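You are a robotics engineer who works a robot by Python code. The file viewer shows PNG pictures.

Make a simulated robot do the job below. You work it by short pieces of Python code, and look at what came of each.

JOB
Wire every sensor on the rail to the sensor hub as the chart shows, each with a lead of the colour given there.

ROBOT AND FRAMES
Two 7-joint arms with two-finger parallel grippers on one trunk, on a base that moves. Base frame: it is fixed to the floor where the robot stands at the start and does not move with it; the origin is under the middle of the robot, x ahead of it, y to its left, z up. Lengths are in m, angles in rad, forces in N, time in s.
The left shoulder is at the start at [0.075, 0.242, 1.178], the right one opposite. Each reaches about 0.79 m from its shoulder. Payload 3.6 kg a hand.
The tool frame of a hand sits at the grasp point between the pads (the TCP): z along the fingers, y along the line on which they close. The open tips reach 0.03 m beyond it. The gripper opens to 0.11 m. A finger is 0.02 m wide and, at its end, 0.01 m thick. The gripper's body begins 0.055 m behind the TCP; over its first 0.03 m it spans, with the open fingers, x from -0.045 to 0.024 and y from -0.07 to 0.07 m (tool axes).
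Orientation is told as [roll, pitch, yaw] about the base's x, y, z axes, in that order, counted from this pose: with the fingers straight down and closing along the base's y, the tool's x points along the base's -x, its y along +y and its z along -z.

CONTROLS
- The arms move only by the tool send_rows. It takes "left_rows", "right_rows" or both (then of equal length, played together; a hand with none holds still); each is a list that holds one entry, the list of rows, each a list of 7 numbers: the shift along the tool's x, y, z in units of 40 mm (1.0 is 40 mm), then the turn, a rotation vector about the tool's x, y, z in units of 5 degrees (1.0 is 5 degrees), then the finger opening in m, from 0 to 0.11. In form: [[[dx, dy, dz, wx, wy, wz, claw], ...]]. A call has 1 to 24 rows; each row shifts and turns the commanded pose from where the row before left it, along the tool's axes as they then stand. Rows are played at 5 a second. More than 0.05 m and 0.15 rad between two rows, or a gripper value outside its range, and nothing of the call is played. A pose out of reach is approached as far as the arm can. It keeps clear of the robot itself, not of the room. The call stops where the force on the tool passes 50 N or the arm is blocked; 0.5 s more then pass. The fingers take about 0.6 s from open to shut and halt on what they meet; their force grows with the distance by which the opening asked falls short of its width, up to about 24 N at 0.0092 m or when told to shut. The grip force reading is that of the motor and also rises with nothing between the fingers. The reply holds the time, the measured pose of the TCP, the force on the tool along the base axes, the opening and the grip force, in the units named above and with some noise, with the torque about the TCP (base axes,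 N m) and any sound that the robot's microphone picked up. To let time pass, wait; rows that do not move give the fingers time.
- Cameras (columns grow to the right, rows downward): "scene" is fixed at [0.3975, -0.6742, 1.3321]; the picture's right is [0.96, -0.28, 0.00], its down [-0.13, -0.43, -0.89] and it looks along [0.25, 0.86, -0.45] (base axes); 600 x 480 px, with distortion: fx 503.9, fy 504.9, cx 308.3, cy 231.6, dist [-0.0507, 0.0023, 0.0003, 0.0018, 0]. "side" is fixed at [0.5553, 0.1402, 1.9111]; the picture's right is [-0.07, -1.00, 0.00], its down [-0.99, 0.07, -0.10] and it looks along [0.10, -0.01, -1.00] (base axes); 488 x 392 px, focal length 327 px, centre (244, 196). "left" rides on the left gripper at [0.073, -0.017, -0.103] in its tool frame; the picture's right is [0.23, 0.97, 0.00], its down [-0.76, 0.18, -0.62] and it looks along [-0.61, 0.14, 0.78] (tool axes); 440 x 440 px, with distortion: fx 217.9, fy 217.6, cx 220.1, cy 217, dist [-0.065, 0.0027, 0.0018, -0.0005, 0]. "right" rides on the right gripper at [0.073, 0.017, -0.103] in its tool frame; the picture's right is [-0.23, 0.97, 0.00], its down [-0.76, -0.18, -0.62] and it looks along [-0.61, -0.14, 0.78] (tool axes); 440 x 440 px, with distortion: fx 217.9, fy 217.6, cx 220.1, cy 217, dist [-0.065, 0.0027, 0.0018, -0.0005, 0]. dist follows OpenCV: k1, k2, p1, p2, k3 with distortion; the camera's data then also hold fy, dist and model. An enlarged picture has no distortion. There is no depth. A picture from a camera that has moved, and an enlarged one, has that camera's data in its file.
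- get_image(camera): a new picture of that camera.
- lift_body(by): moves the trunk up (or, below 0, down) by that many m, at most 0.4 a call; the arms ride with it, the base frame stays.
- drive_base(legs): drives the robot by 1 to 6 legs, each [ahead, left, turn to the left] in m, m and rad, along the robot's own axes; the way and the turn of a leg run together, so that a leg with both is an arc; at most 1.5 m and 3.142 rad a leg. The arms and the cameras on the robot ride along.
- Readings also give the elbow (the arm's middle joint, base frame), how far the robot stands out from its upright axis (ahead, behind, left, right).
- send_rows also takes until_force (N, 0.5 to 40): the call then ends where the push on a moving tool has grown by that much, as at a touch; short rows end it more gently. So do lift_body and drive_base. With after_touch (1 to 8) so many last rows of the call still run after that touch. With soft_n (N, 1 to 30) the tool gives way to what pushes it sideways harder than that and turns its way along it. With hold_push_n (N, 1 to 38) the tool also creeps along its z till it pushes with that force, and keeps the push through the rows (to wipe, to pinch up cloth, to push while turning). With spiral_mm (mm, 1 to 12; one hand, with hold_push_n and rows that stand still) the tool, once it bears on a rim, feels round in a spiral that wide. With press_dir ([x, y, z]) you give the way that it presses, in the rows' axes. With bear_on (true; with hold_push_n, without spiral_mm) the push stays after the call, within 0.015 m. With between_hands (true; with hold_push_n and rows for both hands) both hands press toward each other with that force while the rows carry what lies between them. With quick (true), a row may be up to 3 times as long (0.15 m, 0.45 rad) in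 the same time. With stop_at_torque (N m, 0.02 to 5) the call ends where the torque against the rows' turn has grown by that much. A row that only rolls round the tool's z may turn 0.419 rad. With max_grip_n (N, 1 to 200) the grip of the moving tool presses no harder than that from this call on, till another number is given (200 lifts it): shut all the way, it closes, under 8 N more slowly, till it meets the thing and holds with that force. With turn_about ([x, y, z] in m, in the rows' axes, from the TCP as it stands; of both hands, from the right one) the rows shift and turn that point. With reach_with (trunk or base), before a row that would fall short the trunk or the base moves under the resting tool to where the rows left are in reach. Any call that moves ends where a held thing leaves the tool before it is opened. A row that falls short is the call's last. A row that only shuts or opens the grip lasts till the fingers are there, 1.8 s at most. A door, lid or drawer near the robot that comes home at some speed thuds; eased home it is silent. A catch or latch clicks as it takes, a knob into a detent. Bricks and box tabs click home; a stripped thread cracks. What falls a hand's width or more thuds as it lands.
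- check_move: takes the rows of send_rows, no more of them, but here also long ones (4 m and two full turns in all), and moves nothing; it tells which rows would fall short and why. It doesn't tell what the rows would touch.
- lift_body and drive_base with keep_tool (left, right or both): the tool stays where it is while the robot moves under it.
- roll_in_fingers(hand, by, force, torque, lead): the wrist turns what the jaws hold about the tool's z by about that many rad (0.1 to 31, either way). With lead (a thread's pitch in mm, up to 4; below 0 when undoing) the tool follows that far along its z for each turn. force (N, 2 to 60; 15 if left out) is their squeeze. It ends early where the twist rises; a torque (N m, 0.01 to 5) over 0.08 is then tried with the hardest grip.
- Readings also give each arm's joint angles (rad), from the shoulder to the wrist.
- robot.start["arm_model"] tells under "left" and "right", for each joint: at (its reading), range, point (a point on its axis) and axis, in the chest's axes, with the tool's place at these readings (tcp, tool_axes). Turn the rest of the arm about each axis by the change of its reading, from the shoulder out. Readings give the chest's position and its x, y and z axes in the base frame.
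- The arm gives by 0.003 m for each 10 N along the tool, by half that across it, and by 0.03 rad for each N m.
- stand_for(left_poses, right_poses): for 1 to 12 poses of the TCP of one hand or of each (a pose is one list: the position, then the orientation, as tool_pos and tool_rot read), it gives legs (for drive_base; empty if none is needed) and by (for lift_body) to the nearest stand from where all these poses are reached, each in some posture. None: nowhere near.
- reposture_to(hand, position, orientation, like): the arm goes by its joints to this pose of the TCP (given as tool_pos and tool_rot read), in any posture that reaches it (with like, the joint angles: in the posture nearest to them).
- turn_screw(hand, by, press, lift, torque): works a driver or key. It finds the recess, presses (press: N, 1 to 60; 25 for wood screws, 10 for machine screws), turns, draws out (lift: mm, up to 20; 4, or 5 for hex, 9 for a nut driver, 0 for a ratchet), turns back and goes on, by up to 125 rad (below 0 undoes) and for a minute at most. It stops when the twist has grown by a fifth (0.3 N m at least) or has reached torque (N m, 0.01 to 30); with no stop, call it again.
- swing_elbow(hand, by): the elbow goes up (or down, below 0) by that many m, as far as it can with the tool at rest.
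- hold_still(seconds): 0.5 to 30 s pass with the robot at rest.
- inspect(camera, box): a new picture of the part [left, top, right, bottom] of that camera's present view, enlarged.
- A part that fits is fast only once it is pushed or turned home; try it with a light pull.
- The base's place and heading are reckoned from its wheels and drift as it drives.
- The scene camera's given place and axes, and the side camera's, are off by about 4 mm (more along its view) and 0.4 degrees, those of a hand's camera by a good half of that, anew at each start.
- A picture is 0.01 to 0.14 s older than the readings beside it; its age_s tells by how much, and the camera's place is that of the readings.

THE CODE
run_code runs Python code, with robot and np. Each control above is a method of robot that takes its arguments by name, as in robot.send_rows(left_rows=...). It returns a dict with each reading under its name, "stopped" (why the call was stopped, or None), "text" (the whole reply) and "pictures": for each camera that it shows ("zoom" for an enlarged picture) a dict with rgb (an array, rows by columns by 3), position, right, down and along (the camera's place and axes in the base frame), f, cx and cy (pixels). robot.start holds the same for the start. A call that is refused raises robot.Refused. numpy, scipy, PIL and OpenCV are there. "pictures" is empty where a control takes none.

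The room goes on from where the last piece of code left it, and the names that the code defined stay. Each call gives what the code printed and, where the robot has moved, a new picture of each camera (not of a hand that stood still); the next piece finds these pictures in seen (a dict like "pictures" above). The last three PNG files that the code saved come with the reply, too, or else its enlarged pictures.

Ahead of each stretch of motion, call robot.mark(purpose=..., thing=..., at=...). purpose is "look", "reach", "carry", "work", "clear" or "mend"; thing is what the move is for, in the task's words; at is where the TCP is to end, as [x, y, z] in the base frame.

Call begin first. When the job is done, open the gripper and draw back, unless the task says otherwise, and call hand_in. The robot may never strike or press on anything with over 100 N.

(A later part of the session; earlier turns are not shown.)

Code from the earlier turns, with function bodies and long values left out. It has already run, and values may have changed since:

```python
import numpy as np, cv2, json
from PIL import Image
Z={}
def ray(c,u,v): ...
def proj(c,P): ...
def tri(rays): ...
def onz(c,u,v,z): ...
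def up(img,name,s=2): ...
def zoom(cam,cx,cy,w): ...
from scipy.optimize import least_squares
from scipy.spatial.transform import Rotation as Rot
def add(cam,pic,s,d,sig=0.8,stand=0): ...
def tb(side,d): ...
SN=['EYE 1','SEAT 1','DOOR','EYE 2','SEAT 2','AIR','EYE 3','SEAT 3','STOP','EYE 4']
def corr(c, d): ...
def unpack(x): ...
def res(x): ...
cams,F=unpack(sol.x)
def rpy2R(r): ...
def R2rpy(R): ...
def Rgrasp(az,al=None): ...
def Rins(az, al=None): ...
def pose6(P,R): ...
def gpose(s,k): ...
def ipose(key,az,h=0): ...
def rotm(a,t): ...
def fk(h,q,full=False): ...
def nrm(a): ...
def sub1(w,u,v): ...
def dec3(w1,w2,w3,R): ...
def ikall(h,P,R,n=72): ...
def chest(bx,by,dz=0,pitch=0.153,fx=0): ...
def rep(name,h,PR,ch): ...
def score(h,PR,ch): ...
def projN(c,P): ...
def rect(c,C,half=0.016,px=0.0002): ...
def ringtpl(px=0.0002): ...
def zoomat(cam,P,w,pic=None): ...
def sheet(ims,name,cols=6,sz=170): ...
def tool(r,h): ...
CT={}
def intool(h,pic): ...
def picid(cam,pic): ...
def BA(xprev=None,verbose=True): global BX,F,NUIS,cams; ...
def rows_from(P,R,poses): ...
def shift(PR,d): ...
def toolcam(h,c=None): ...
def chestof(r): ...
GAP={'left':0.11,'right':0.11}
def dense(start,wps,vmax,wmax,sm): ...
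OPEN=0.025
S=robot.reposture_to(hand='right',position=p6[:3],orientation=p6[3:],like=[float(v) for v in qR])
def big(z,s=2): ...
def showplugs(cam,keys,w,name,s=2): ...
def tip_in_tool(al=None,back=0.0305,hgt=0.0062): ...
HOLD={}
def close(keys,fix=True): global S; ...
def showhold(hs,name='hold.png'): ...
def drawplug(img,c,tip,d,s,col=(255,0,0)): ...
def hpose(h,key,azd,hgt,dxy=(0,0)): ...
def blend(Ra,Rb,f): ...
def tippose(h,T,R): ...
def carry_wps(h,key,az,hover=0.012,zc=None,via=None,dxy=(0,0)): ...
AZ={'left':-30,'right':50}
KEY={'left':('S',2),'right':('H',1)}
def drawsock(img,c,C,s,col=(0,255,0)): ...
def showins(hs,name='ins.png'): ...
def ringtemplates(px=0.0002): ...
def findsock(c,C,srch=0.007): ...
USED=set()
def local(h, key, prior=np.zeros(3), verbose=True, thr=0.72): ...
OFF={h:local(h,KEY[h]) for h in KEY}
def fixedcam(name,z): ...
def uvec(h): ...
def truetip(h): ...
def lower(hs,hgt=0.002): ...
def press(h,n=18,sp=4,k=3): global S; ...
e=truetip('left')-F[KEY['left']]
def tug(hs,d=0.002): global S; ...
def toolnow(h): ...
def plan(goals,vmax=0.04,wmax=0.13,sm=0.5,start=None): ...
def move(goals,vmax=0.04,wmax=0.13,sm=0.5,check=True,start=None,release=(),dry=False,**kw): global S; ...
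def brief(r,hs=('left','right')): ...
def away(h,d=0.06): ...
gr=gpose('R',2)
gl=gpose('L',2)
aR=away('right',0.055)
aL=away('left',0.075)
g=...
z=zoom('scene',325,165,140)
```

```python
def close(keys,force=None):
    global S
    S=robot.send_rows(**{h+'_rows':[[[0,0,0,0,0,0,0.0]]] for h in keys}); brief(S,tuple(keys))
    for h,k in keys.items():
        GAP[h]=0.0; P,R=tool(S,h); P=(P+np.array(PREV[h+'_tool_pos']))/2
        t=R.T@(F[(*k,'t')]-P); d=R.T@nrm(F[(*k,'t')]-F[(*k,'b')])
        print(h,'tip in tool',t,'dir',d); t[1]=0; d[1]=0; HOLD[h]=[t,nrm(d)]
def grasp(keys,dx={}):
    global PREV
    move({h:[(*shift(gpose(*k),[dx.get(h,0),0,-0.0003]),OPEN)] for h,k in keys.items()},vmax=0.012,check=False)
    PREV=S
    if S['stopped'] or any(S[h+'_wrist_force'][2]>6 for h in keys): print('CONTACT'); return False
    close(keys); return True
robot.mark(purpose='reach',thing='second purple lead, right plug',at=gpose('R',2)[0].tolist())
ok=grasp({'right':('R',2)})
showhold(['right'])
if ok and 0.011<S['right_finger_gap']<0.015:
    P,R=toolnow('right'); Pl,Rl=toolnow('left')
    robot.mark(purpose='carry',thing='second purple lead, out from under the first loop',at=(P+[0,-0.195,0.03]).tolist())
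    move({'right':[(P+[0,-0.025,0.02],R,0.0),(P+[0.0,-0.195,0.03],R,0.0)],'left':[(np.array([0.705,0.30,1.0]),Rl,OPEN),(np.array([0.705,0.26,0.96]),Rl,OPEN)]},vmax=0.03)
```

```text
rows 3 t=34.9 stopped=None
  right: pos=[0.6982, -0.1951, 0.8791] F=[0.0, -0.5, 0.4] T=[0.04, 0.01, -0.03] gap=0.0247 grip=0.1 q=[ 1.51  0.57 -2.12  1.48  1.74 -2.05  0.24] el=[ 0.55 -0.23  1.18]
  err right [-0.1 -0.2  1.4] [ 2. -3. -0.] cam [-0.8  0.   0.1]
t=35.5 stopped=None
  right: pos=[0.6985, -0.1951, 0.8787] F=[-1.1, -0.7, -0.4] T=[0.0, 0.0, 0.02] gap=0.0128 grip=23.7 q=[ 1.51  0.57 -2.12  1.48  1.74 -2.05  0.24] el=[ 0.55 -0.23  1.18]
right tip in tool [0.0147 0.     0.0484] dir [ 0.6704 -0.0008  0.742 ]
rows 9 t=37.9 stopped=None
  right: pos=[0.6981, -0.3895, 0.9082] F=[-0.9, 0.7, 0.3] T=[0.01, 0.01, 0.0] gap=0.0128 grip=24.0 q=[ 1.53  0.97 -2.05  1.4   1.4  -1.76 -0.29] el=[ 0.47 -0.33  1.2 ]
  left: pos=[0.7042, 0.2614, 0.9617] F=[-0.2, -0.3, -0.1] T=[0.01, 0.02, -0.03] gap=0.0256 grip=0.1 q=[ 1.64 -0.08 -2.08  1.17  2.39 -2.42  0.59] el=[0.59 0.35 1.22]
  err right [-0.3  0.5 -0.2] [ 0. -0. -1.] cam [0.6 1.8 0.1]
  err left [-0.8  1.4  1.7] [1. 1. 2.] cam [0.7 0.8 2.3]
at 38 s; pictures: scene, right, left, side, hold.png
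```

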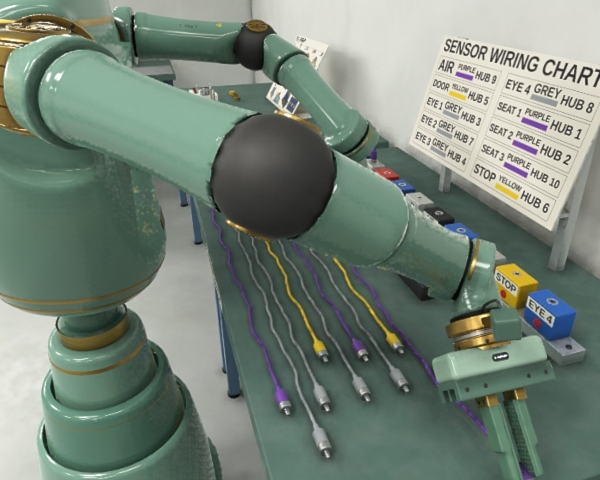

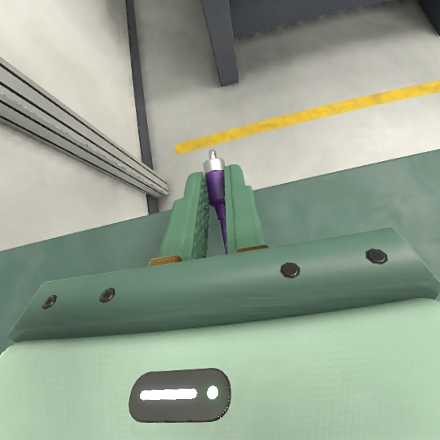

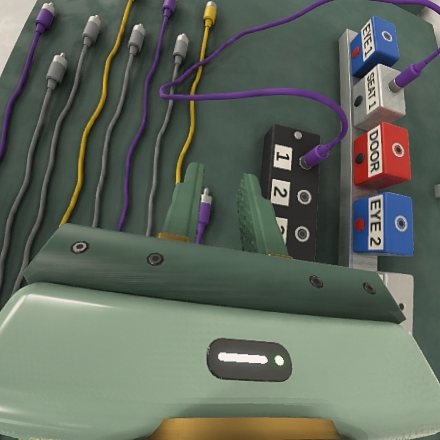

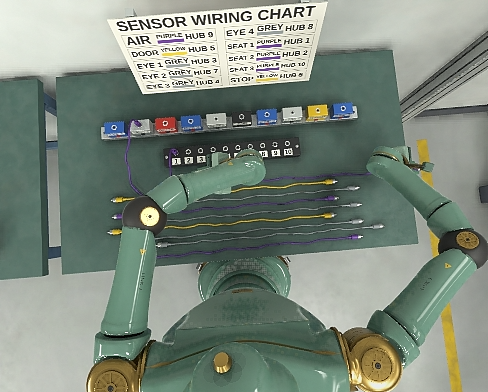

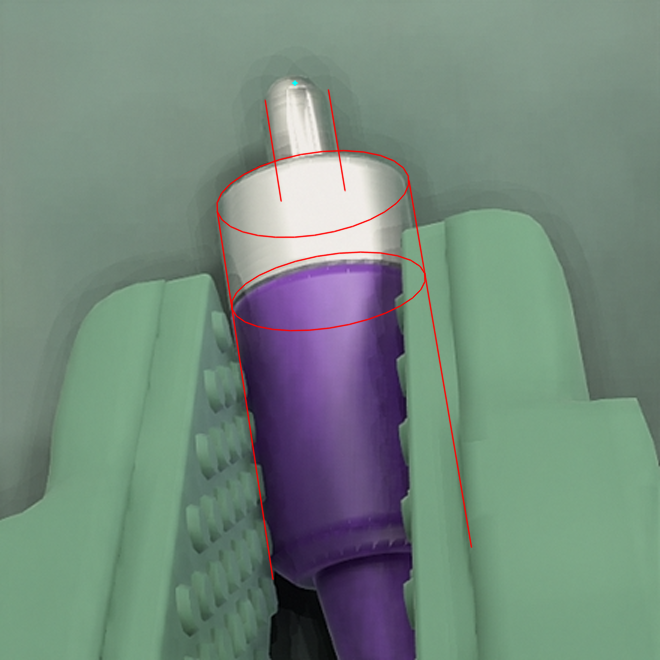

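```python
def hcam(h,pic):
    P,R=toolnow(h); o=dict(pic); o['position']=P+R@CT[h]['position']
    for k in('right','down','along'): o[k]=R@CT[h][k]
    return corr(o,cams[h])
def local(h,key=None,prior=np.zeros(3),verbose=True,thr=0.85):
    pic=robot.get_image(camera=h)['pictures'][h]; c0=hcam(h,pic); obs=[]
    for k in [k for k in F if k[0] in 'HS' and k not in USED]:
        d=F[k]-c0['position']
        if d@c0['along']<0.05 or np.linalg.norm(d)>0.35 or -d[2]/np.linalg.norm(d)<0.12: continue
        if np.degrees(np.arccos(nrm(d)@c0['along']))>55: continue
        u,v=projN(c0,F[k])
        if not(12<u<428 and 10<v<250): continue
        z=zoom(h,u,v,74); c=hcam(h,z); c['position']=c['position']+prior
        Q,uv,mx,vis=findsock(c,F[k],0.009)
        if mx>thr: obs.append((k,hcam(h,z),uv,mx))
    P,R=toolnow(h); T=P+R@HOLD[h][0]
    def res(x):
        r=[]; Rr=Rot.from_rotvec(x[3:]).as_matrix()
        for k,c,uv,mx in obs: r+=list((projN(c,Rr.T@(F[k]-x[:3]-T)+T)-uv)/(0.6 if k==key else 1.0))
        return np.r_[r,(x[:3]-prior)/0.001,x[3:]/0.003]
    so=least_squares(res,np.r_[prior,0,0,0],x_scale=0.001,loss='soft_l1',f_scale=2); sg=np.sqrt(np.diag(np.linalg.inv(so.jac.T@so.jac)))
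    if verbose: print(h,[(k,round(m,2)) for k,_,_,m in obs],'\n   off',(so.x*1000).round(1),'+-',(sg[:3]*1000).round(1),'res',np.abs(so.fun[:-6]).max().round(1) if obs else None,*(('true tip-socket',((T+so.x[:3]-F[key])*1000).round(1)) if key else ()))
    return so.x[:3]
def truetip(h):
    P,R=toolnow(h); return P+R@HOLD[h][0]+OFF[h]
o=local('left')
Z['l4']=zoom('left',204,210,74); up(Z['l4']['rgb'],'l4.png',2)
```

```text
left [(('H', 2), 0.97), (('H', 3), 0.98), (('S', 3), 0.96), (('S', 4), 0.96)] 
   off [ 0.6 -0.4 -0.1 -0.6  0.1  0.5] +- [0.3 0.3 0.6] res 0.2
at 38 s; pictures: l4.png
```

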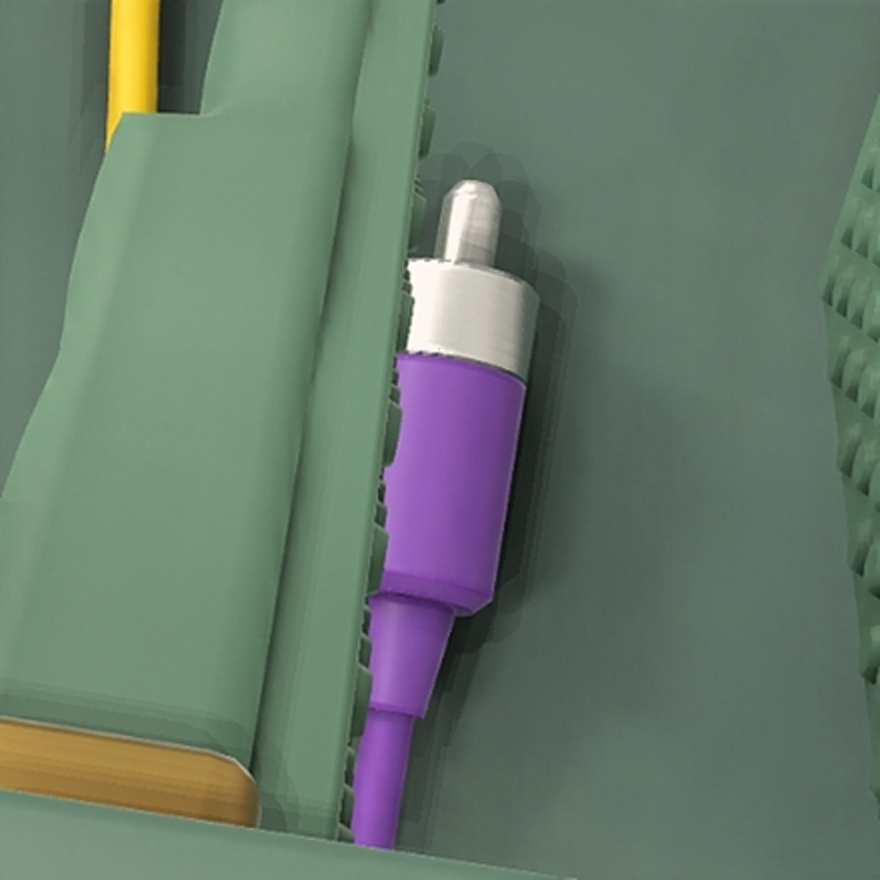

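```python
ZP=BX[32]
def setplug(key,c,tip,boot,s=2,off=np.zeros(3)):
    a=onz(c,tip[0]/s,tip[1]/s,ZP-off[2])+off; b=onz(c,boot[0]/s,boot[1]/s,ZP-off[2])+off; d=nrm(a-b); m=(a+b)/2
    print(key,'len',np.linalg.norm(a-b).round(4),'moved',((m+0.0246*d-F[(*key,'t')])*1000).round(1),'dir',np.degrees(np.arctan2(d[1],d[0])).round(1))
    F[(*key,'t')]=m+0.0246*d; F[(*key,'b')]=m-0.0246*d
setplug(('L',2),hcam('left',Z['l4']),(475,182),(390,713))
from scipy.spatial import cKDTree
def boxpts(lo,hi,st=0.008):
    g=[np.linspace(a,b,max(2,int((b-a)/st)+1)) for a,b in zip(lo,hi)]; P=np.stack(np.meshgrid(*g,indexing='ij'),-1).reshape(-1,3)
    return P[np.any((np.abs(P-lo)<1e-9)|(np.abs(P-hi)<1e-9),1)]
def handpts(h):
    s=-1 if h=='left' else 1
    cyl=np.array([[0.04*np.cos(t),0.04*np.sin(t),z] for t in np.linspace(0,6.28,20) for z in np.linspace(-0.24,-0.11,10)])
    return np.vstack([boxpts([-0.01,-0.028,-0.055],[0.01,0.028,0.005]),boxpts([-0.01,-0.02,0.005],[0.01,0.02,0.029]),boxpts([-0.024,-0.075,-0.115],[0.024,0.075,-0.055]),boxpts([-0.047,-0.022,-0.11],[-0.024,0.022,-0.07]),cyl,boxpts([0.063,s*0.019-0.017,-0.131],[0.099,s*0.019+0.017,-0.095])])
HP={h:handpts(h) for h in('left','right')}
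def envpts():
    ch=np.array([[0.972+0.067*t,y,0.966+0.25*t] for t in np.linspace(0,1,26) for y in np.linspace(-0.09,0.425,52)])
    L=[ch,boxpts([0.762,-0.055,0.87],[0.828,0.385,0.880])]+[boxpts(F[('S',i)]+[-0.021,-0.032,-0.04],F[('S',i)]+[0.021,0.032,0]) for i in range(1,11)]
    return np.vstack(L)
ENV=cKDTree(envpts())
def clearance(goals,skip=0,**kw):
    rows=plan(goals,**kw); tr={}
    for h in('left','right'):
        P,R=toolnow(h); tr[h]=[]
        for x in rows.get(h,[[0]*7]*len(next(iter(rows.values())))):
            P=P+R@np.array(x[:3])*0.04; R=R@Rot.from_rotvec(np.array(x[3:6])*np.radians(5)).as_matrix(); tr[h].append(HP[h]@R.T+P)
    pl=[boxpts(F[k]+[-0.006,-0.006,0],F[k]+[0.006,0.006,0.04]) for k in USED]; PT=cKDTree(np.vstack(pl))
    print('hands',[int(cKDTree(a).query(b)[0].min()*1000) for a,b in zip(tr['left'],tr['right'])])
    for h in goals:
        print(h,'env',[int(ENV.query(a)[0].min()*1000) for a in tr[h]]); print(h,'plugs',[int(PT.query(a)[0].min()*1000) for a in tr[h]]); print(h,'table',[int((a[:,2].min()-0.85)*1000) for a in tr[h]])
gl=gpose('L',2)
robot.mark(purpose='reach',thing='second purple lead, left plug',at=gl[0].tolist())
move({'left':[(*shift(gl,[0,0,0.025]),OPEN),(*shift(gl,[0,0,-0.0005]),OPEN)]},vmax=0.022)
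PREV=S
if not S['stopped'] and S['left_wrist_force'][2]<6: close({'left':('L',2)})
showhold(['left'])
AZ={'left':-55,'right':55}; KEY={'left':('H',10),'right':('S',8)}
g={'left':carry_wps('left',KEY['left'],AZ['left'],via=(0.765,0.03)),'right':carry_wps('right',KEY['right'],AZ['right'],via=(0.84,-0.10))}
clearance(g,vmax=0.035); move(g,vmax=0.035,dry=True)
```

```text
('L', 2) len 0.0494 moved [  -4.5 -196.1    0. ] dir 90.0
rows 6 t=39.5 stopped=None
  left: pos=[0.7008, 0.2554, 0.8802] F=[-2.9, 2.3, 11.6] T=[0.28, 0.4, -0.02] gap=0.026 grip=0.8 q=[ 1.38 -0.16 -2.03  0.91  2.13 -2.36  0.46] el=[0.57 0.33 1.14]
  err left [-1.1 -0.3  2.7] [11.  9. -4.] cam [-0.4  0.2  1.5]
hands [242, 253, 255, 256, 259, 266, 273, 265, 236, 205, 175, 146, 118, 89, 61, 47, 44]
left env [32, 41, 43, 41, 41, 41, 44, 47, 49, 52, 54, 57, 60, 58, 50, 37, 29]
left plugs [98, 105, 114, 126, 140, 156, 172, 184, 192, 199, 207, 216, 225, 231, 233, 231, 230]
left table [18, 43, 53, 56, 59, 63, 67, 71, 74, 77, 81, 85, 89, 88, 80, 67, 59]
right env [145, 159, 155, 147, 142, 130, 110, 97, 88, 82, 77, 72, 66, 57, 49, 37, 29]
right plugs [555, 575, 584, 589, 582, 569, 553, 538, 522, 502, 475, 449, 425, 401, 380, 369, 366]
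right table [47, 72, 83, 87, 91, 95, 100, 105, 109, 113, 118, 123, 126, 122, 115, 103, 95]
17 every row is in reach
at 40 s; pictures: scene, left, side, hold.png
```

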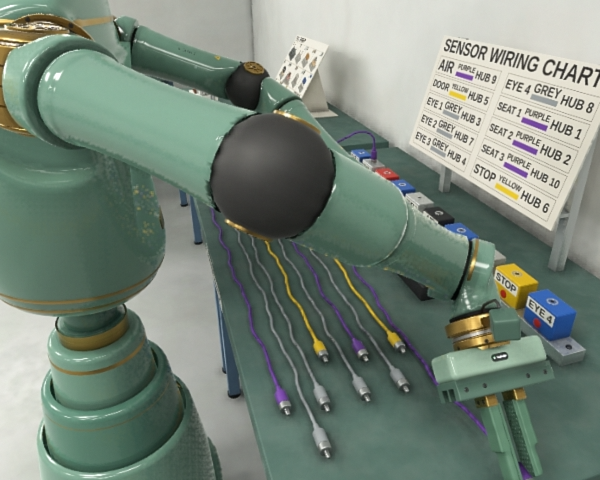

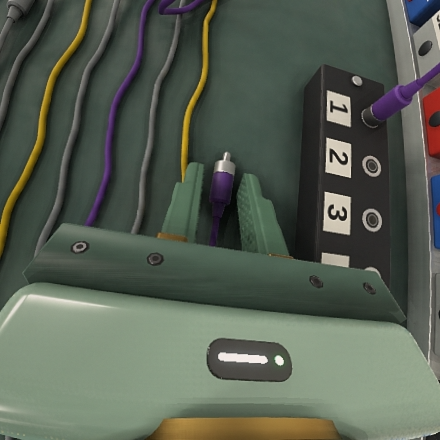

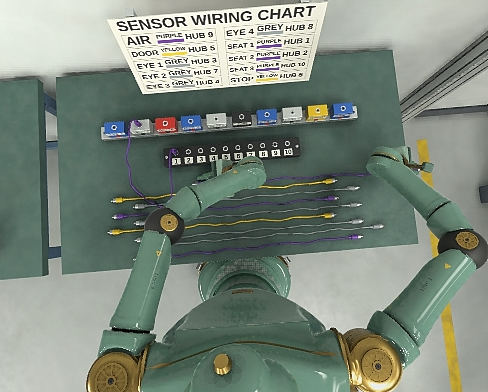

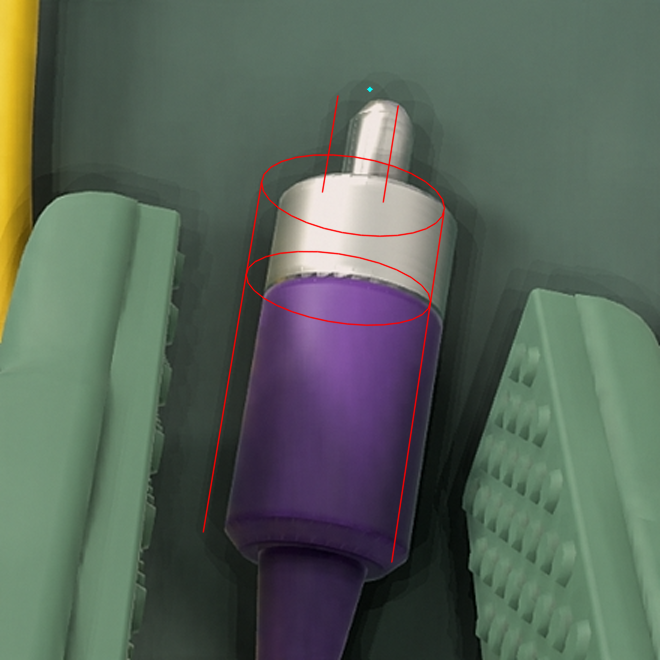

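```python
P,R=toolnow('left')
robot.mark(purpose='mend',thing='near finger off the yellow cable, then grip the purple left plug',at=gl[0].tolist())
def wrow(R,d,cl): return list(map(float,R.T@np.array(d)/0.04))+[0,0,0,cl]
S=robot.send_rows(left_rows=[[wrow(R,[0.0012,0,0.003],0.018),wrow(R,[0,0,0],0.018),wrow(R,[0,0,-0.0027],0.018)]]); brief(S,('left',)); print((np.array(S['left_tool_pos'])-gl[0])*1000)
PREV=S
if S['left_wrist_force'][2]<6: close({'left':('L',2)})
showhold(['left'])
```

```text
t=40.5 stopped=None
  left: pos=[0.7033, 0.2548, 0.8802] F=[-1.5, 0.0, 10.0] T=[0.21, 0.35, 0.07] gap=0.019 grip=2.0 q=[ 1.39 -0.15 -2.02  0.9   2.12 -2.35  0.46] el=[0.56 0.33 1.14]
[ 1.3549 -0.8742  2.2012]
at 41 s; pictures: scene, left, side, hold.png
```

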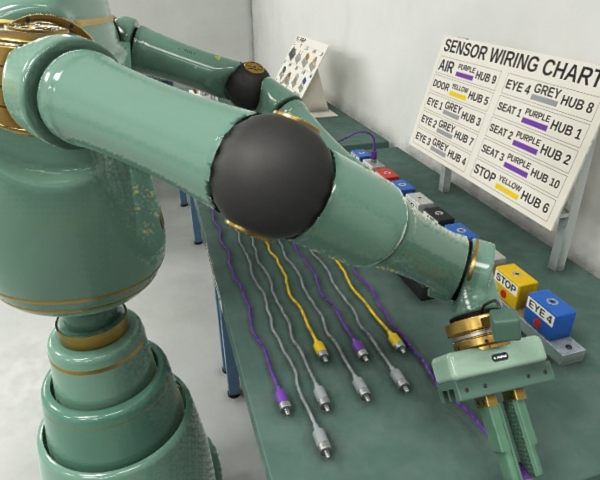

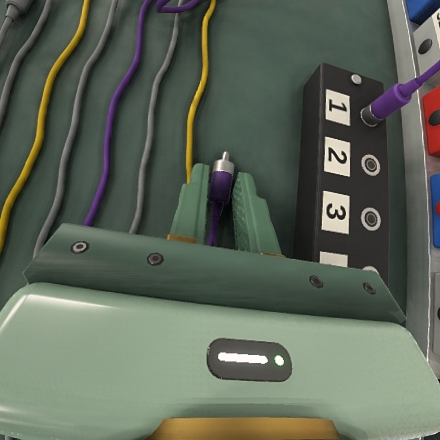

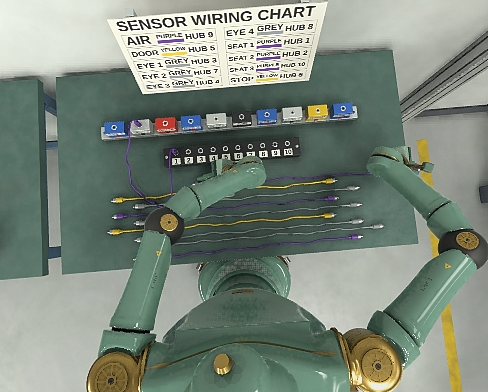

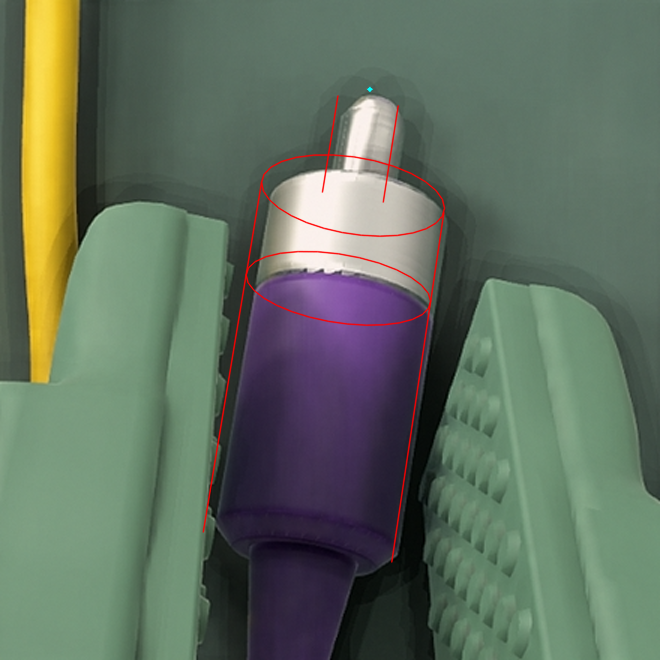

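```python
z=zoom('left',200,195,100); c=hcam('left',z); img=big(z,2); P,R=toolnow('left')
for y in (-0.0195,-0.0095,0.0095):
    p=P+R@np.array([-0.0096,y,0.0295]); print(p); cv2.circle(img,tuple((projN(c,p)*2).astype(int)),4,(255,0,0),-1)
Image.fromarray(img).save('l.png')
rg=z['rgb'].astype(int); m=(rg[...,0]-rg[...,2]>90)
for v in range(0,440,25):
    u=np.where(m[v])[0]
    if len(u): print(v,onz(c,u.min(),v+.5,0.8518),onz(c,u.max()+1,v+.5,0.8518))
z=zoomat('side',P,80); up(z['rgb'],'sd.png',2)
```

```text
[0.6832 0.2705 0.8538]
[0.6932 0.2705 0.8537]
[0.7122 0.2706 0.8535]
0 [0.674  0.3028 0.8518] [0.6783 0.3038 0.8518]
25 [0.6746 0.2983 0.8518] [0.6789 0.2993 0.8518]
50 [0.6754 0.2939 0.8518] [0.6797 0.2949 0.8518]
75 [0.676  0.2895 0.8518] [0.6803 0.2904 0.8518]
100 [0.677  0.2852 0.8518] [0.6809 0.286  0.8518]
125 [0.678  0.281  0.8518] [0.6811 0.2816 0.8518]
150 [0.679  0.2767 0.8518] [0.6811 0.2772 0.8518]
400 [0.6734 0.2338 0.8518] [0.6808 0.235  0.8518]
at 41 s; pictures: l.png, sd.png
```

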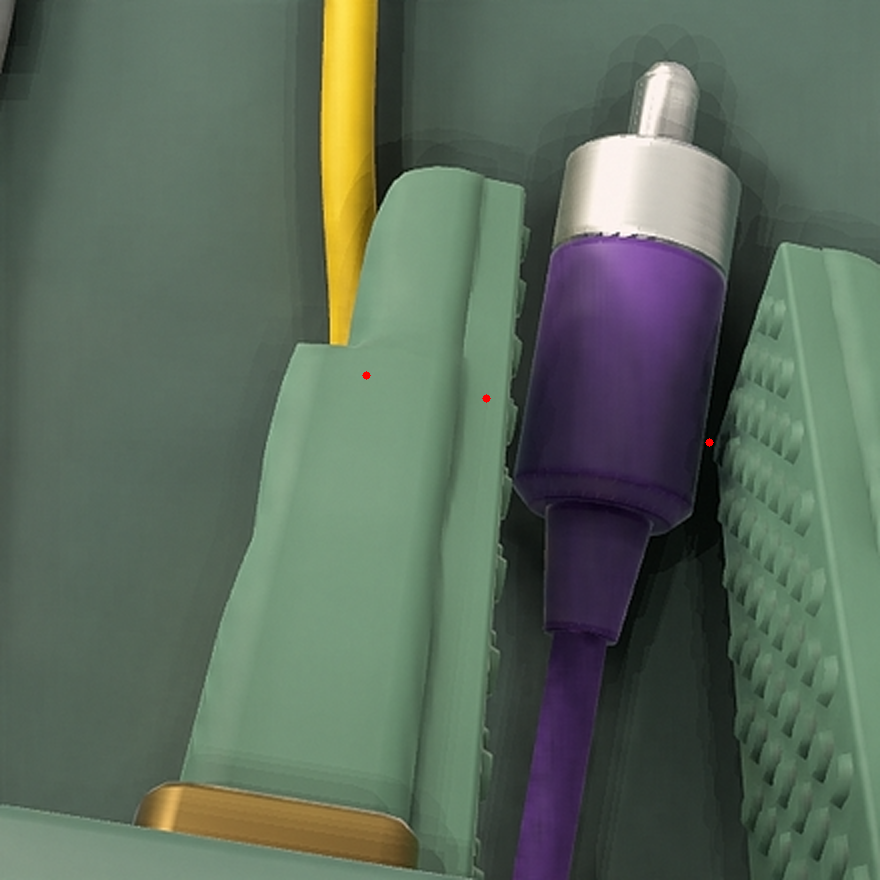

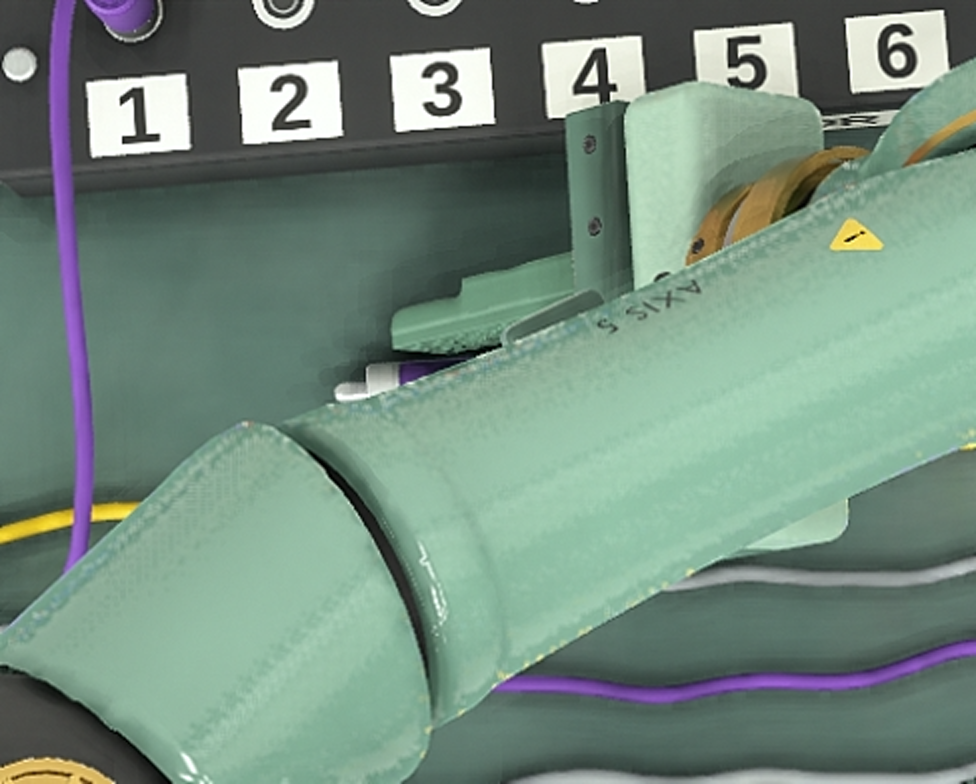

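```python
P,R=toolnow('left')
S=robot.send_rows(left_rows=[[wrow(R,[0,0,0.0055],0.018),wrow(R,[0,0,0],0.018),wrow(R,[0.004,0,0],0.018),wrow(R,[0,0,-0.003],0.018),wrow(R,[0,0,-0.002],0.018)]]); brief(S,('left',)); print((np.array(S['left_tool_pos'])-gl[0])*1000)
PREV=S
if S['left_wrist_force'][2]<5: close({'left':('L',2)})
showhold(['left'])
```

```text
t=42.0 stopped=None
  left: pos=[0.7062, 0.2563, 0.878] F=[0.8, 0.4, 2.4] T=[-0.01, -0.03, -0.01] gap=0.0181 grip=0.6 q=[ 1.38 -0.15 -2.02  0.89  2.1  -2.34  0.44] el=[0.56 0.33 1.14]
[4.2549 0.6258 0.0012]
t=42.5 stopped=None
  left: pos=[0.7066, 0.2562, 0.878] F=[-0.3, -0.4, 2.8] T=[0.07, -0.02, 0.01] gap=0.0126 grip=23.7 q=[ 1.38 -0.16 -2.02  0.88  2.1  -2.34  0.44] el=[0.57 0.33 1.14]
left tip in tool [ 0.015  -0.0043  0.0476] dir [0.6682 0.0021 0.744 ]
at 43 s; pictures: scene, left, side, hold.png
```

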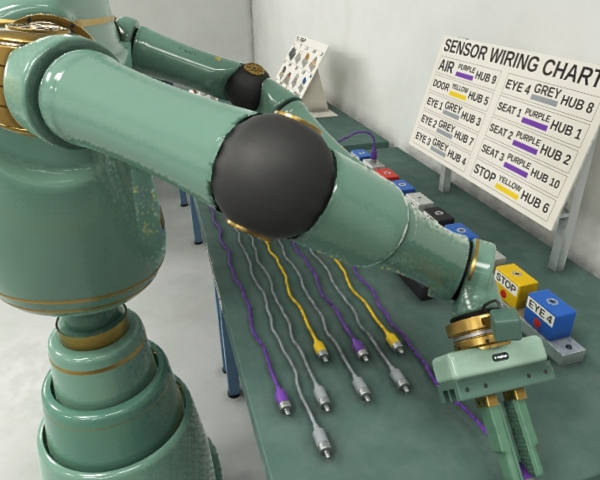

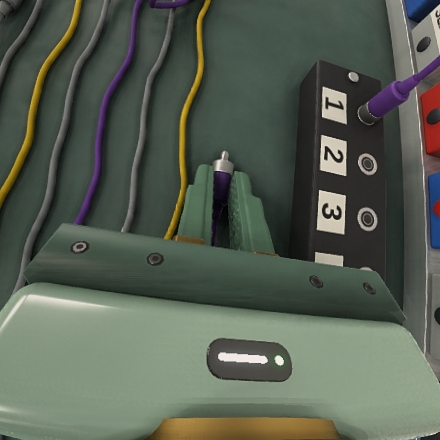

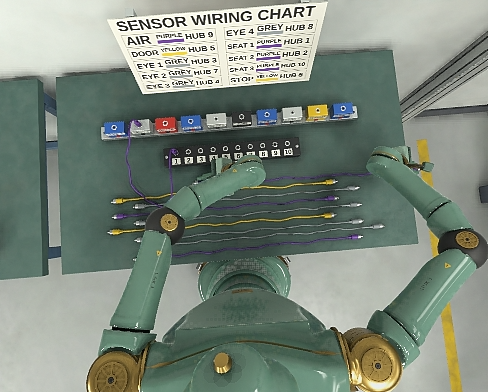

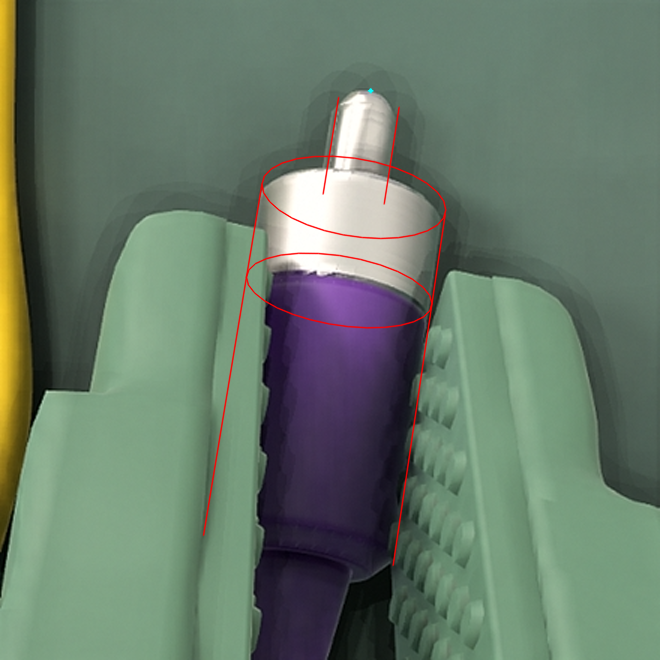

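```python
HOLD['left'][0]=HOLD['left'][0]-0.0008*HOLD['left'][1]
def showins(hs,name='ins.png'):
    ims=[]
    for h in hs:
        z=zoom(h,224 if h=='left' else 214,155,74); img=big(z,1.5); c=hcam(h,z); c['position']=c['position']+OFF[h]
        drawplug(img,corr(intool(h,z),cams[h]),*HOLD[h],1.5); drawsock(img,c,F[KEY[h]],1.5); ims.append(img)
    Image.fromarray(np.hstack(ims)).save(name)
def showscene(hs,name='sc.png',cam='scene'):
    ims=[]
    for h in hs:
        P,R=toolnow(h); T=truetip(h); z=zoomat(cam,T,100 if cam=='scene' else 81); c=fixedcam(cam,z); s=2
        img=big(z,s); drawplug(img,c,T,R@HOLD[h][1],s); drawsock(img,c,F[KEY[h]],s)
        u,v=(projN(c,T)*s).astype(int); img=cv2.copyMakeBorder(img,300,300,300,300,0); ims.append(img[v+300-260:v+300+160,u:u+600])
    Image.fromarray(np.hstack(ims)).save(name)
g={'left':carry_wps('left',KEY['left'],AZ['left'],via=(0.765,0.03)),'right':carry_wps('right',KEY['right'],AZ['right'],via=(0.84,-0.10))}
robot.mark(purpose='carry',thing='purple lead to hub 10 and SEAT 3',at=g['left'][-1][0].tolist())
move(g,vmax=0.035)
OFF={h:local(h,KEY[h]) for h in KEY}
showins(['left','right']); showscene(['left','right'])
z=zoom('side',285,160,140); up(z['rgb'],'sd.png',2)
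```

```text
rows 17 t=46.5 stopped=None
  left: pos=[0.8001, 0.0022, 0.9379] F=[0.2, -0.4, -0.4] T=[0.0, -0.02, 0.01] gap=0.0125 grip=24.4 q=[ 1.23 -0.11 -1.39  0.95  1.25 -0.9   0.34] el=[0.56 0.34 1.11]
  right: pos=[0.8865, -0.0499, 0.9728] F=[-0.1, -0.1, -0.1] T=[-0.01, -0.05, -0.01] gap=0.0128 grip=23.8 q=[ 1.41  0.62 -1.49  1.02  2.17 -0.94 -0.55] el=[ 0.54 -0.24  1.17]
  err left [ 0.6 -0.5  1.4] [ 1. -1. -5.] cam [ 1.  -0.4  1.9]
  err right [-1.   0.3 -0.8] [-11.  -0.  -3.] cam [-2.4 -1.1 -0.3]
left [(('S', 7), 0.86), (('H', 8), 0.98), (('H', 9), 0.94), (('H', 10), 0.97)] 
   off [-1.2  0.3 -0.9 -0.2  0.8  2.2] +- [0.1 0.1 0.1] res 0.5 true tip-socket [-0.5 -0.2 12.6]
right [(('S', 6), 0.96), (('S', 7), 0.95), (('S', 8), 0.92), (('S', 9), 0.98), (('H', 10), 0.95)] 
   off [-0.1 -1.1 -0.2  0.2  1.3  0.4] +- [0.1 0.1 0.1] res 0.6 true tip-socket [-1.3 -1.6 11. ]
at 47 s; pictures: scene, right, left, side, ins.png, sc.png, sd.png
```

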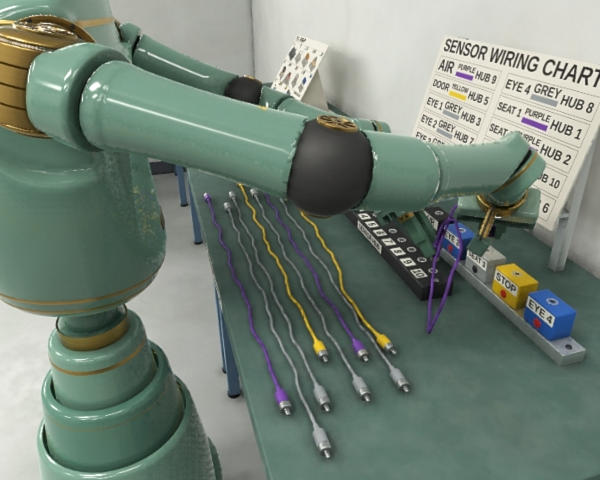

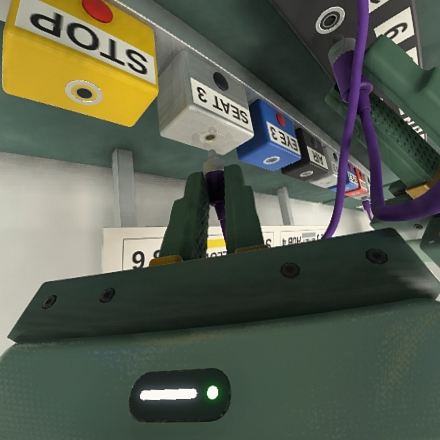

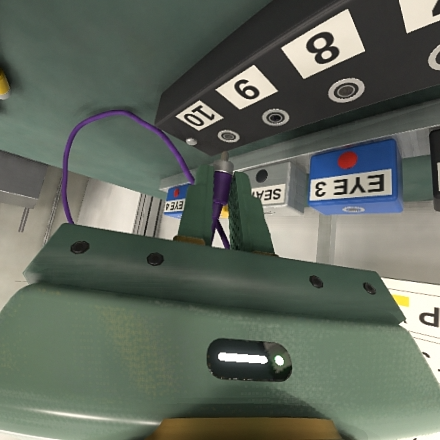

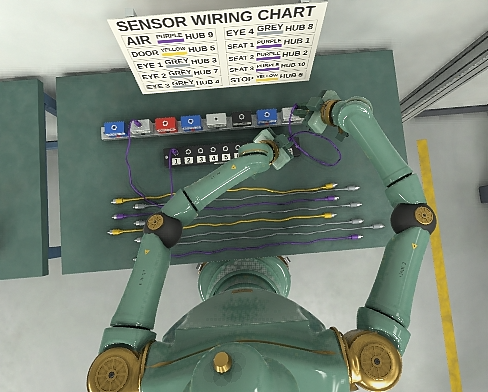

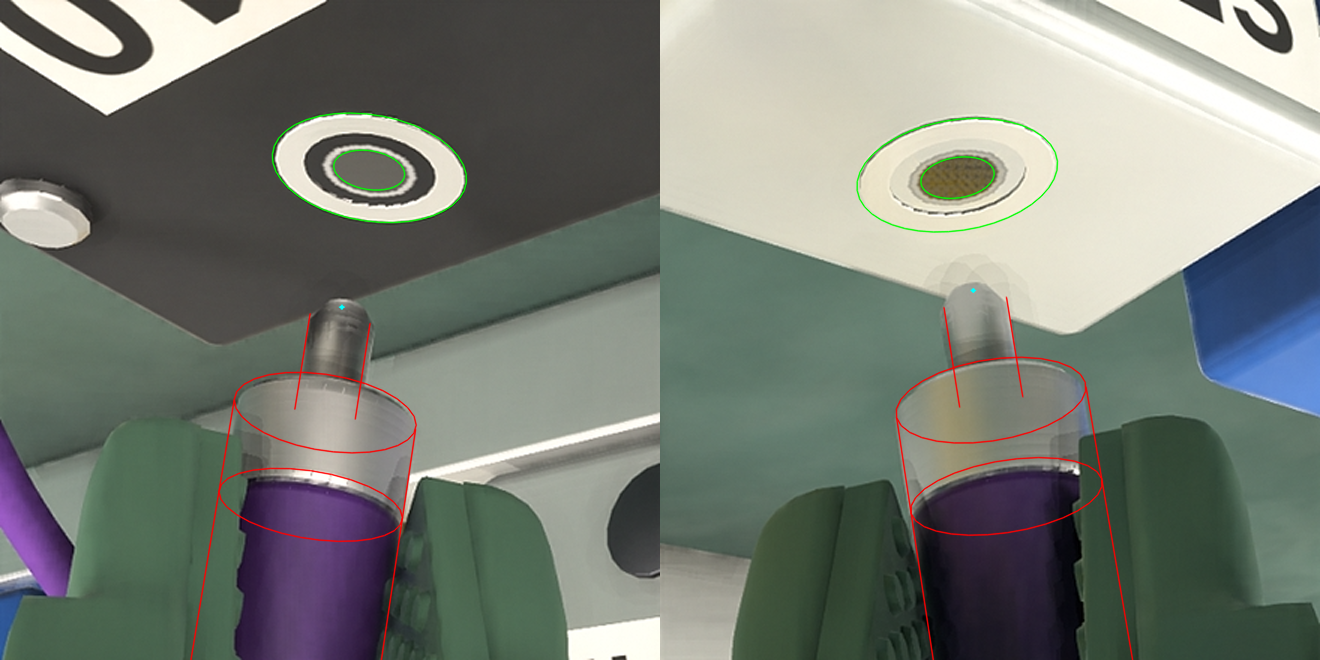

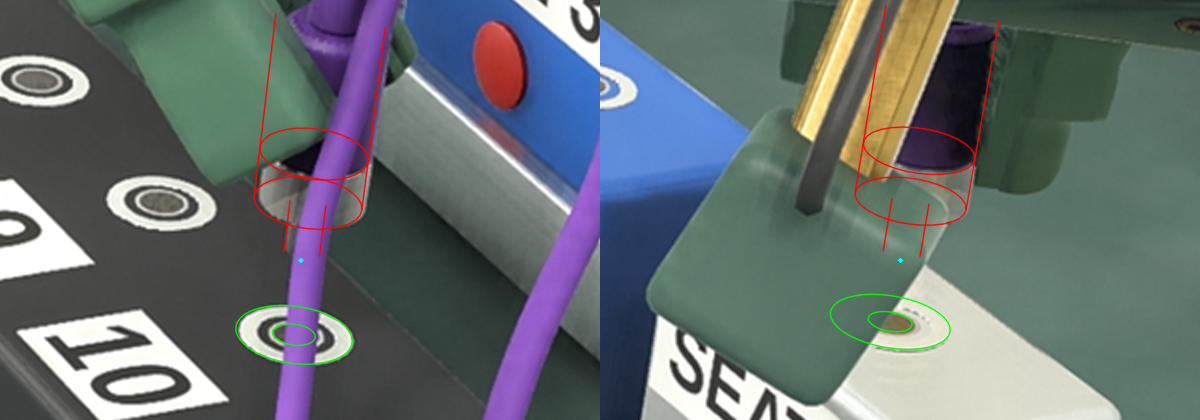

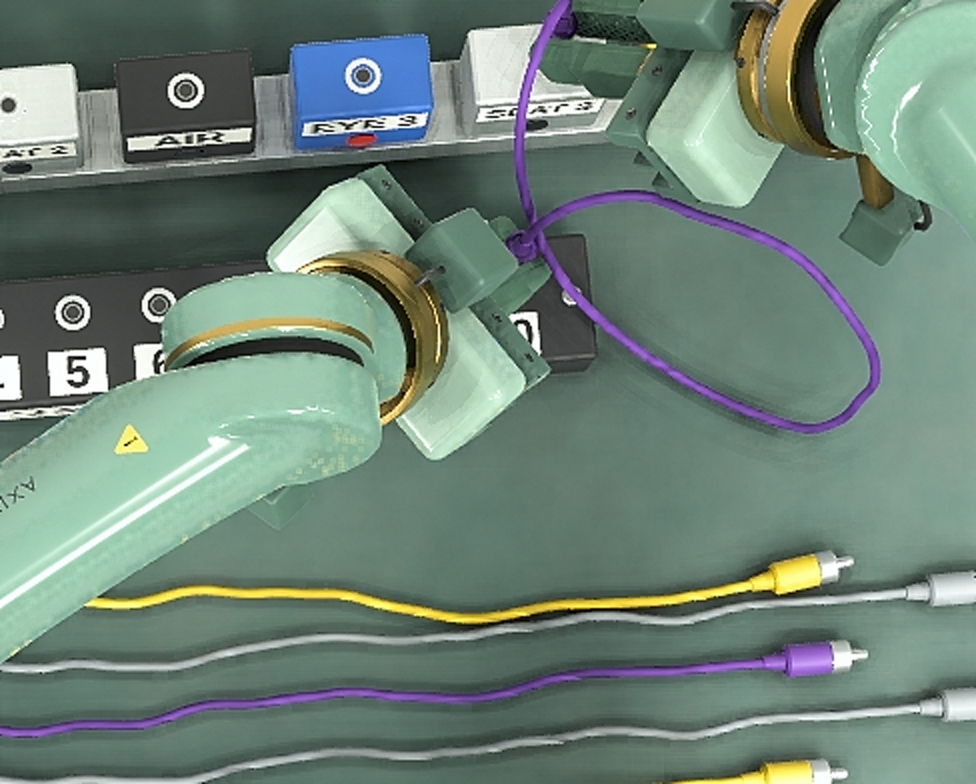

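```python
def insert(h,n=15,hgt=0.002):
    nm=(SN[KEY[h][1]-1] if KEY[h][0]=='S' else f'hub {KEY[h][1]}')
    robot.mark(purpose='work',thing=f'press the plug into {nm}',at=hpose(h,KEY[h],AZ[h],-0.0095)[0].tolist())
    move({h:[(*shift(hpose(h,KEY[h],AZ[h],hgt),-OFF[h]),0.0)]},vmax=0.008,check=False)
    e=truetip(h)-F[KEY[h]]; print('  before press',(e*1000).round(1))
    if S['stopped'] or np.linalg.norm(e[:2])>0.003 or np.linalg.norm(S[h+'_wrist_force'])>6: print('NOT PRESSED'); return False
    press(h,n)
    ok='snap' in S['text'].split('heard:')[-1].split('\n')[0] if 'heard:' in S['text'] else False
    if ok: USED.add(KEY[h])
    return ok
def tug(hs,d=0.0035):
    global S
    rows={}; b={}
    robot.mark(purpose='work',thing='light pull on the seated plugs',at=S[hs[0]+'_tool_pos'])
    for h in hs:
        P,R=tool(S,h); b[h]=P; rows[h+'_rows']=[[wrow(R,[0,0,d],0.0),[0]*7,[0]*7]]
    S=robot.send_rows(**rows); brief(S,tuple(hs))
    for h in hs: print('  rose',h,((tool(S,h)[0]-b[h])*1000).round(1))
def both(first,second):
    if not insert(first): return False
    OFF[second]=local(second,KEY[second],OFF[second])
    if not insert(second): return False
    tug([first,second]); return True
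print(both('left','right'))
showins(['left','right'])
```

```text
rows 2 t=47.3 stopped=None
  left: pos=[0.7998, 0.002, 0.9252] F=[0.3, -0.2, 0.2] T=[0.01, -0.01, -0.02] gap=0.0125 grip=24.5 q=[ 1.22 -0.13 -1.39  0.91  1.23 -0.87  0.33] el=[0.55 0.33 1.11]
  err left [-0.9 -0.4 -2.2] [ 2. -0.  6.] cam [-1.3 -0.5 -1.6]
  before press [-0.8 -0.2 -0.1]
t=50.7 stopped=stopped in row 3 (left hand): it sank and bears again, or is held from two sides; the commanded pose is now the measured one
  left: pos=[0.7983, 0.0025, 0.9146] F=[0.7, 0.5, 0.9] T=[0.02, 0.0, 0.0] gap=0.0125 grip=24.2 q=[ 1.18 -0.11 -1.4   0.94  1.16 -0.79  0.32] el=[0.55 0.34 1.1 ]
  the left tool went since the first touch: [-0.0011, 0.0011, -0.0072]
  heard: snap
   left tip-socket [-0.8 -1.2 -9.8]
right [(('S', 6), 0.95), (('S', 7), 0.94), (('S', 8), 0.92), (('S', 9), 0.97)] 
   off [-0.2 -1.  -0.1  0.5  0.   0.8] +- [0.2 0.1 0.1] res 0.6 true tip-socket [-1.4 -1.5 11.2]
rows 2 t=51.6 stopped=None
  right: pos=[0.8882, -0.0506, 0.9636] F=[0.0, -0.8, 0.5] T=[-0.02, 0.0, 0.01] gap=0.0128 grip=23.9 q=[ 1.38  0.6  -1.47  0.98  2.18 -0.93 -0.58] el=[ 0.54 -0.23  1.16]
  err right [ 0.5 -1.4 -0. ] [-1. -2. -1.] cam [ 0.3 -1.  -0.7]
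  before press [ 0.6 -1.3  1.9]
t=55.2 stopped=stopped in row 3 (right hand): it sank and bears again, or is held from two sides; the commanded pose is now the measured one
  right: pos=[0.8868, -0.0508, 0.9521] F=[-1.7, 0.4, 0.9] T=[0.04, 0.04, 0.01] gap=0.0128 grip=24.5 q=[ 1.32  0.6  -1.41  0.94  2.22 -0.93 -0.69] el=[ 0.54 -0.23  1.15]
  the right tool went since the first touch: [-0.0006, -0.0016, -0.0072]
  heard: snap
   right tip-socket [-0.2  0.5 -8.4]
t=55.8 stopped=None
  left: pos=[0.7986, 0.0022, 0.9148] F=[-1.7, 0.5, -9.0] T=[0.2, 0.19, -0.04] gap=0.0125 grip=23.8 q=[ 1.18 -0.11 -1.39  0.93  1.17 -0.81  0.33] el=[0.55 0.34 1.1 ]
  right: pos=[0.8871, -0.0506, 0.9522] F=[-3.4, -0.4, -4.6] T=[-0.1, 0.15, 0.04] gap=0.0128 grip=24.0 q=[ 1.33  0.6  -1.41  0.95  2.22 -0.93 -0.67] el=[ 0.54 -0.23  1.15]
  rose left [ 0.3 -0.3  0.3]
  rose right [0.3 0.2 0.1]
True
at 56 s; pictures: scene, right, left, side, ins.png
```

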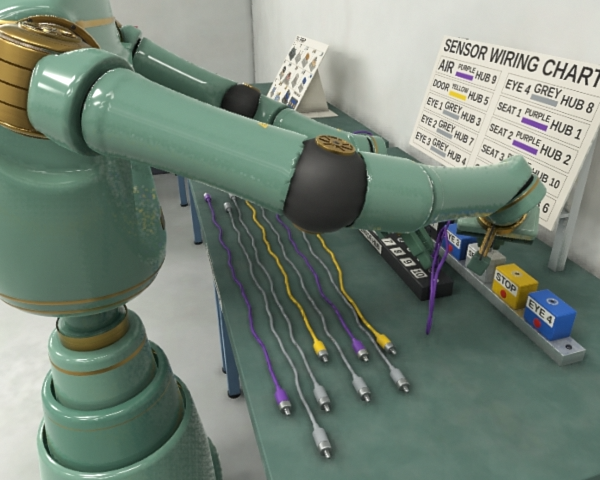

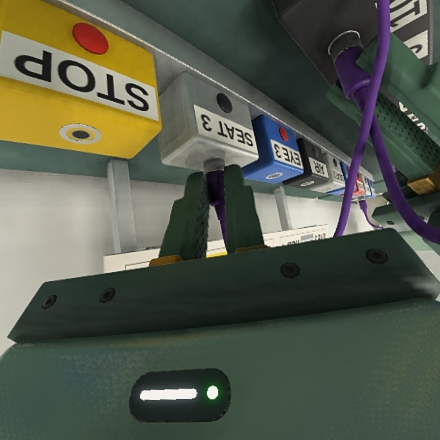

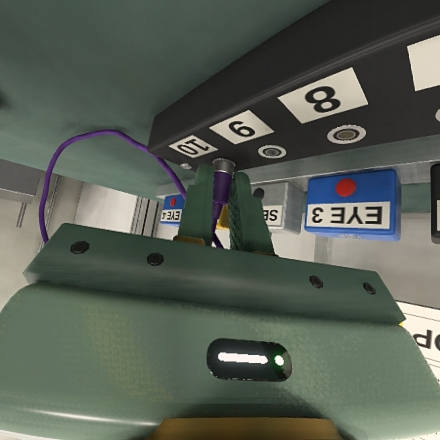

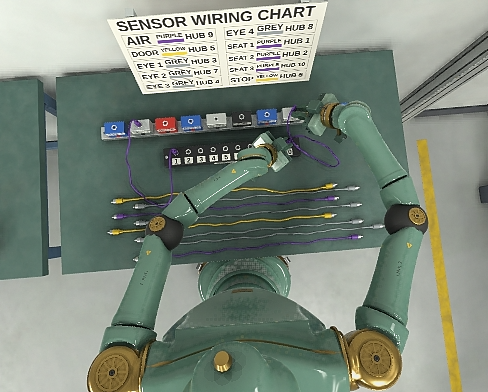

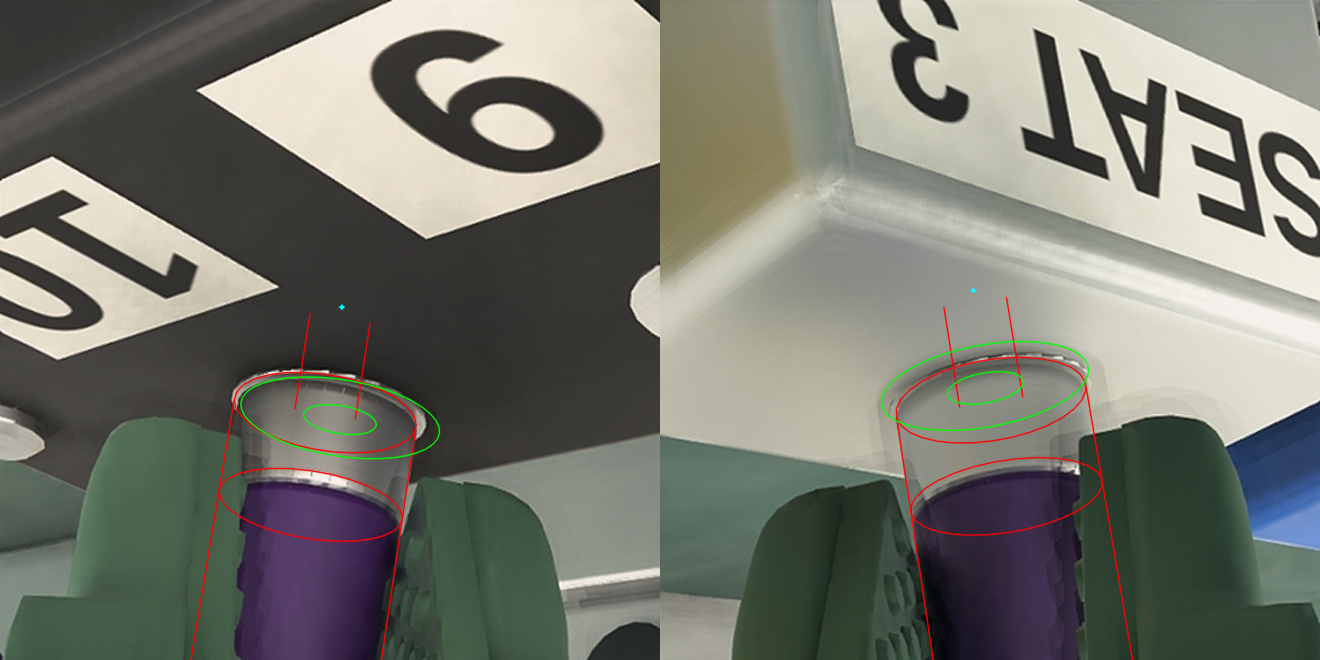

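```python
def showtable(keys,name,w=81,s=2.4,cam='side',cen=None):
    z=zoomat(cam,cen if cen is not None else np.mean([F[(*k,'t')]+F[(*k,'b')] for k in keys],0)/2,w); c=fixedcam(cam,z) if cam in('side','scene') else hcam(cam,z); img=big(z,s)
    for k in keys: drawplug(img,c,F[(*k,'t')],nrm(F[(*k,'t')]-F[(*k,'b')]),s)
    Image.fromarray(img).save(name); return c
cR=showtable([('R',k) for k in range(3,11)],'R.png')
cL=showtable([('L',k) for k in range(3,11)],'L.png')
```

```text
at 56 s; pictures: R.png, L.png
```

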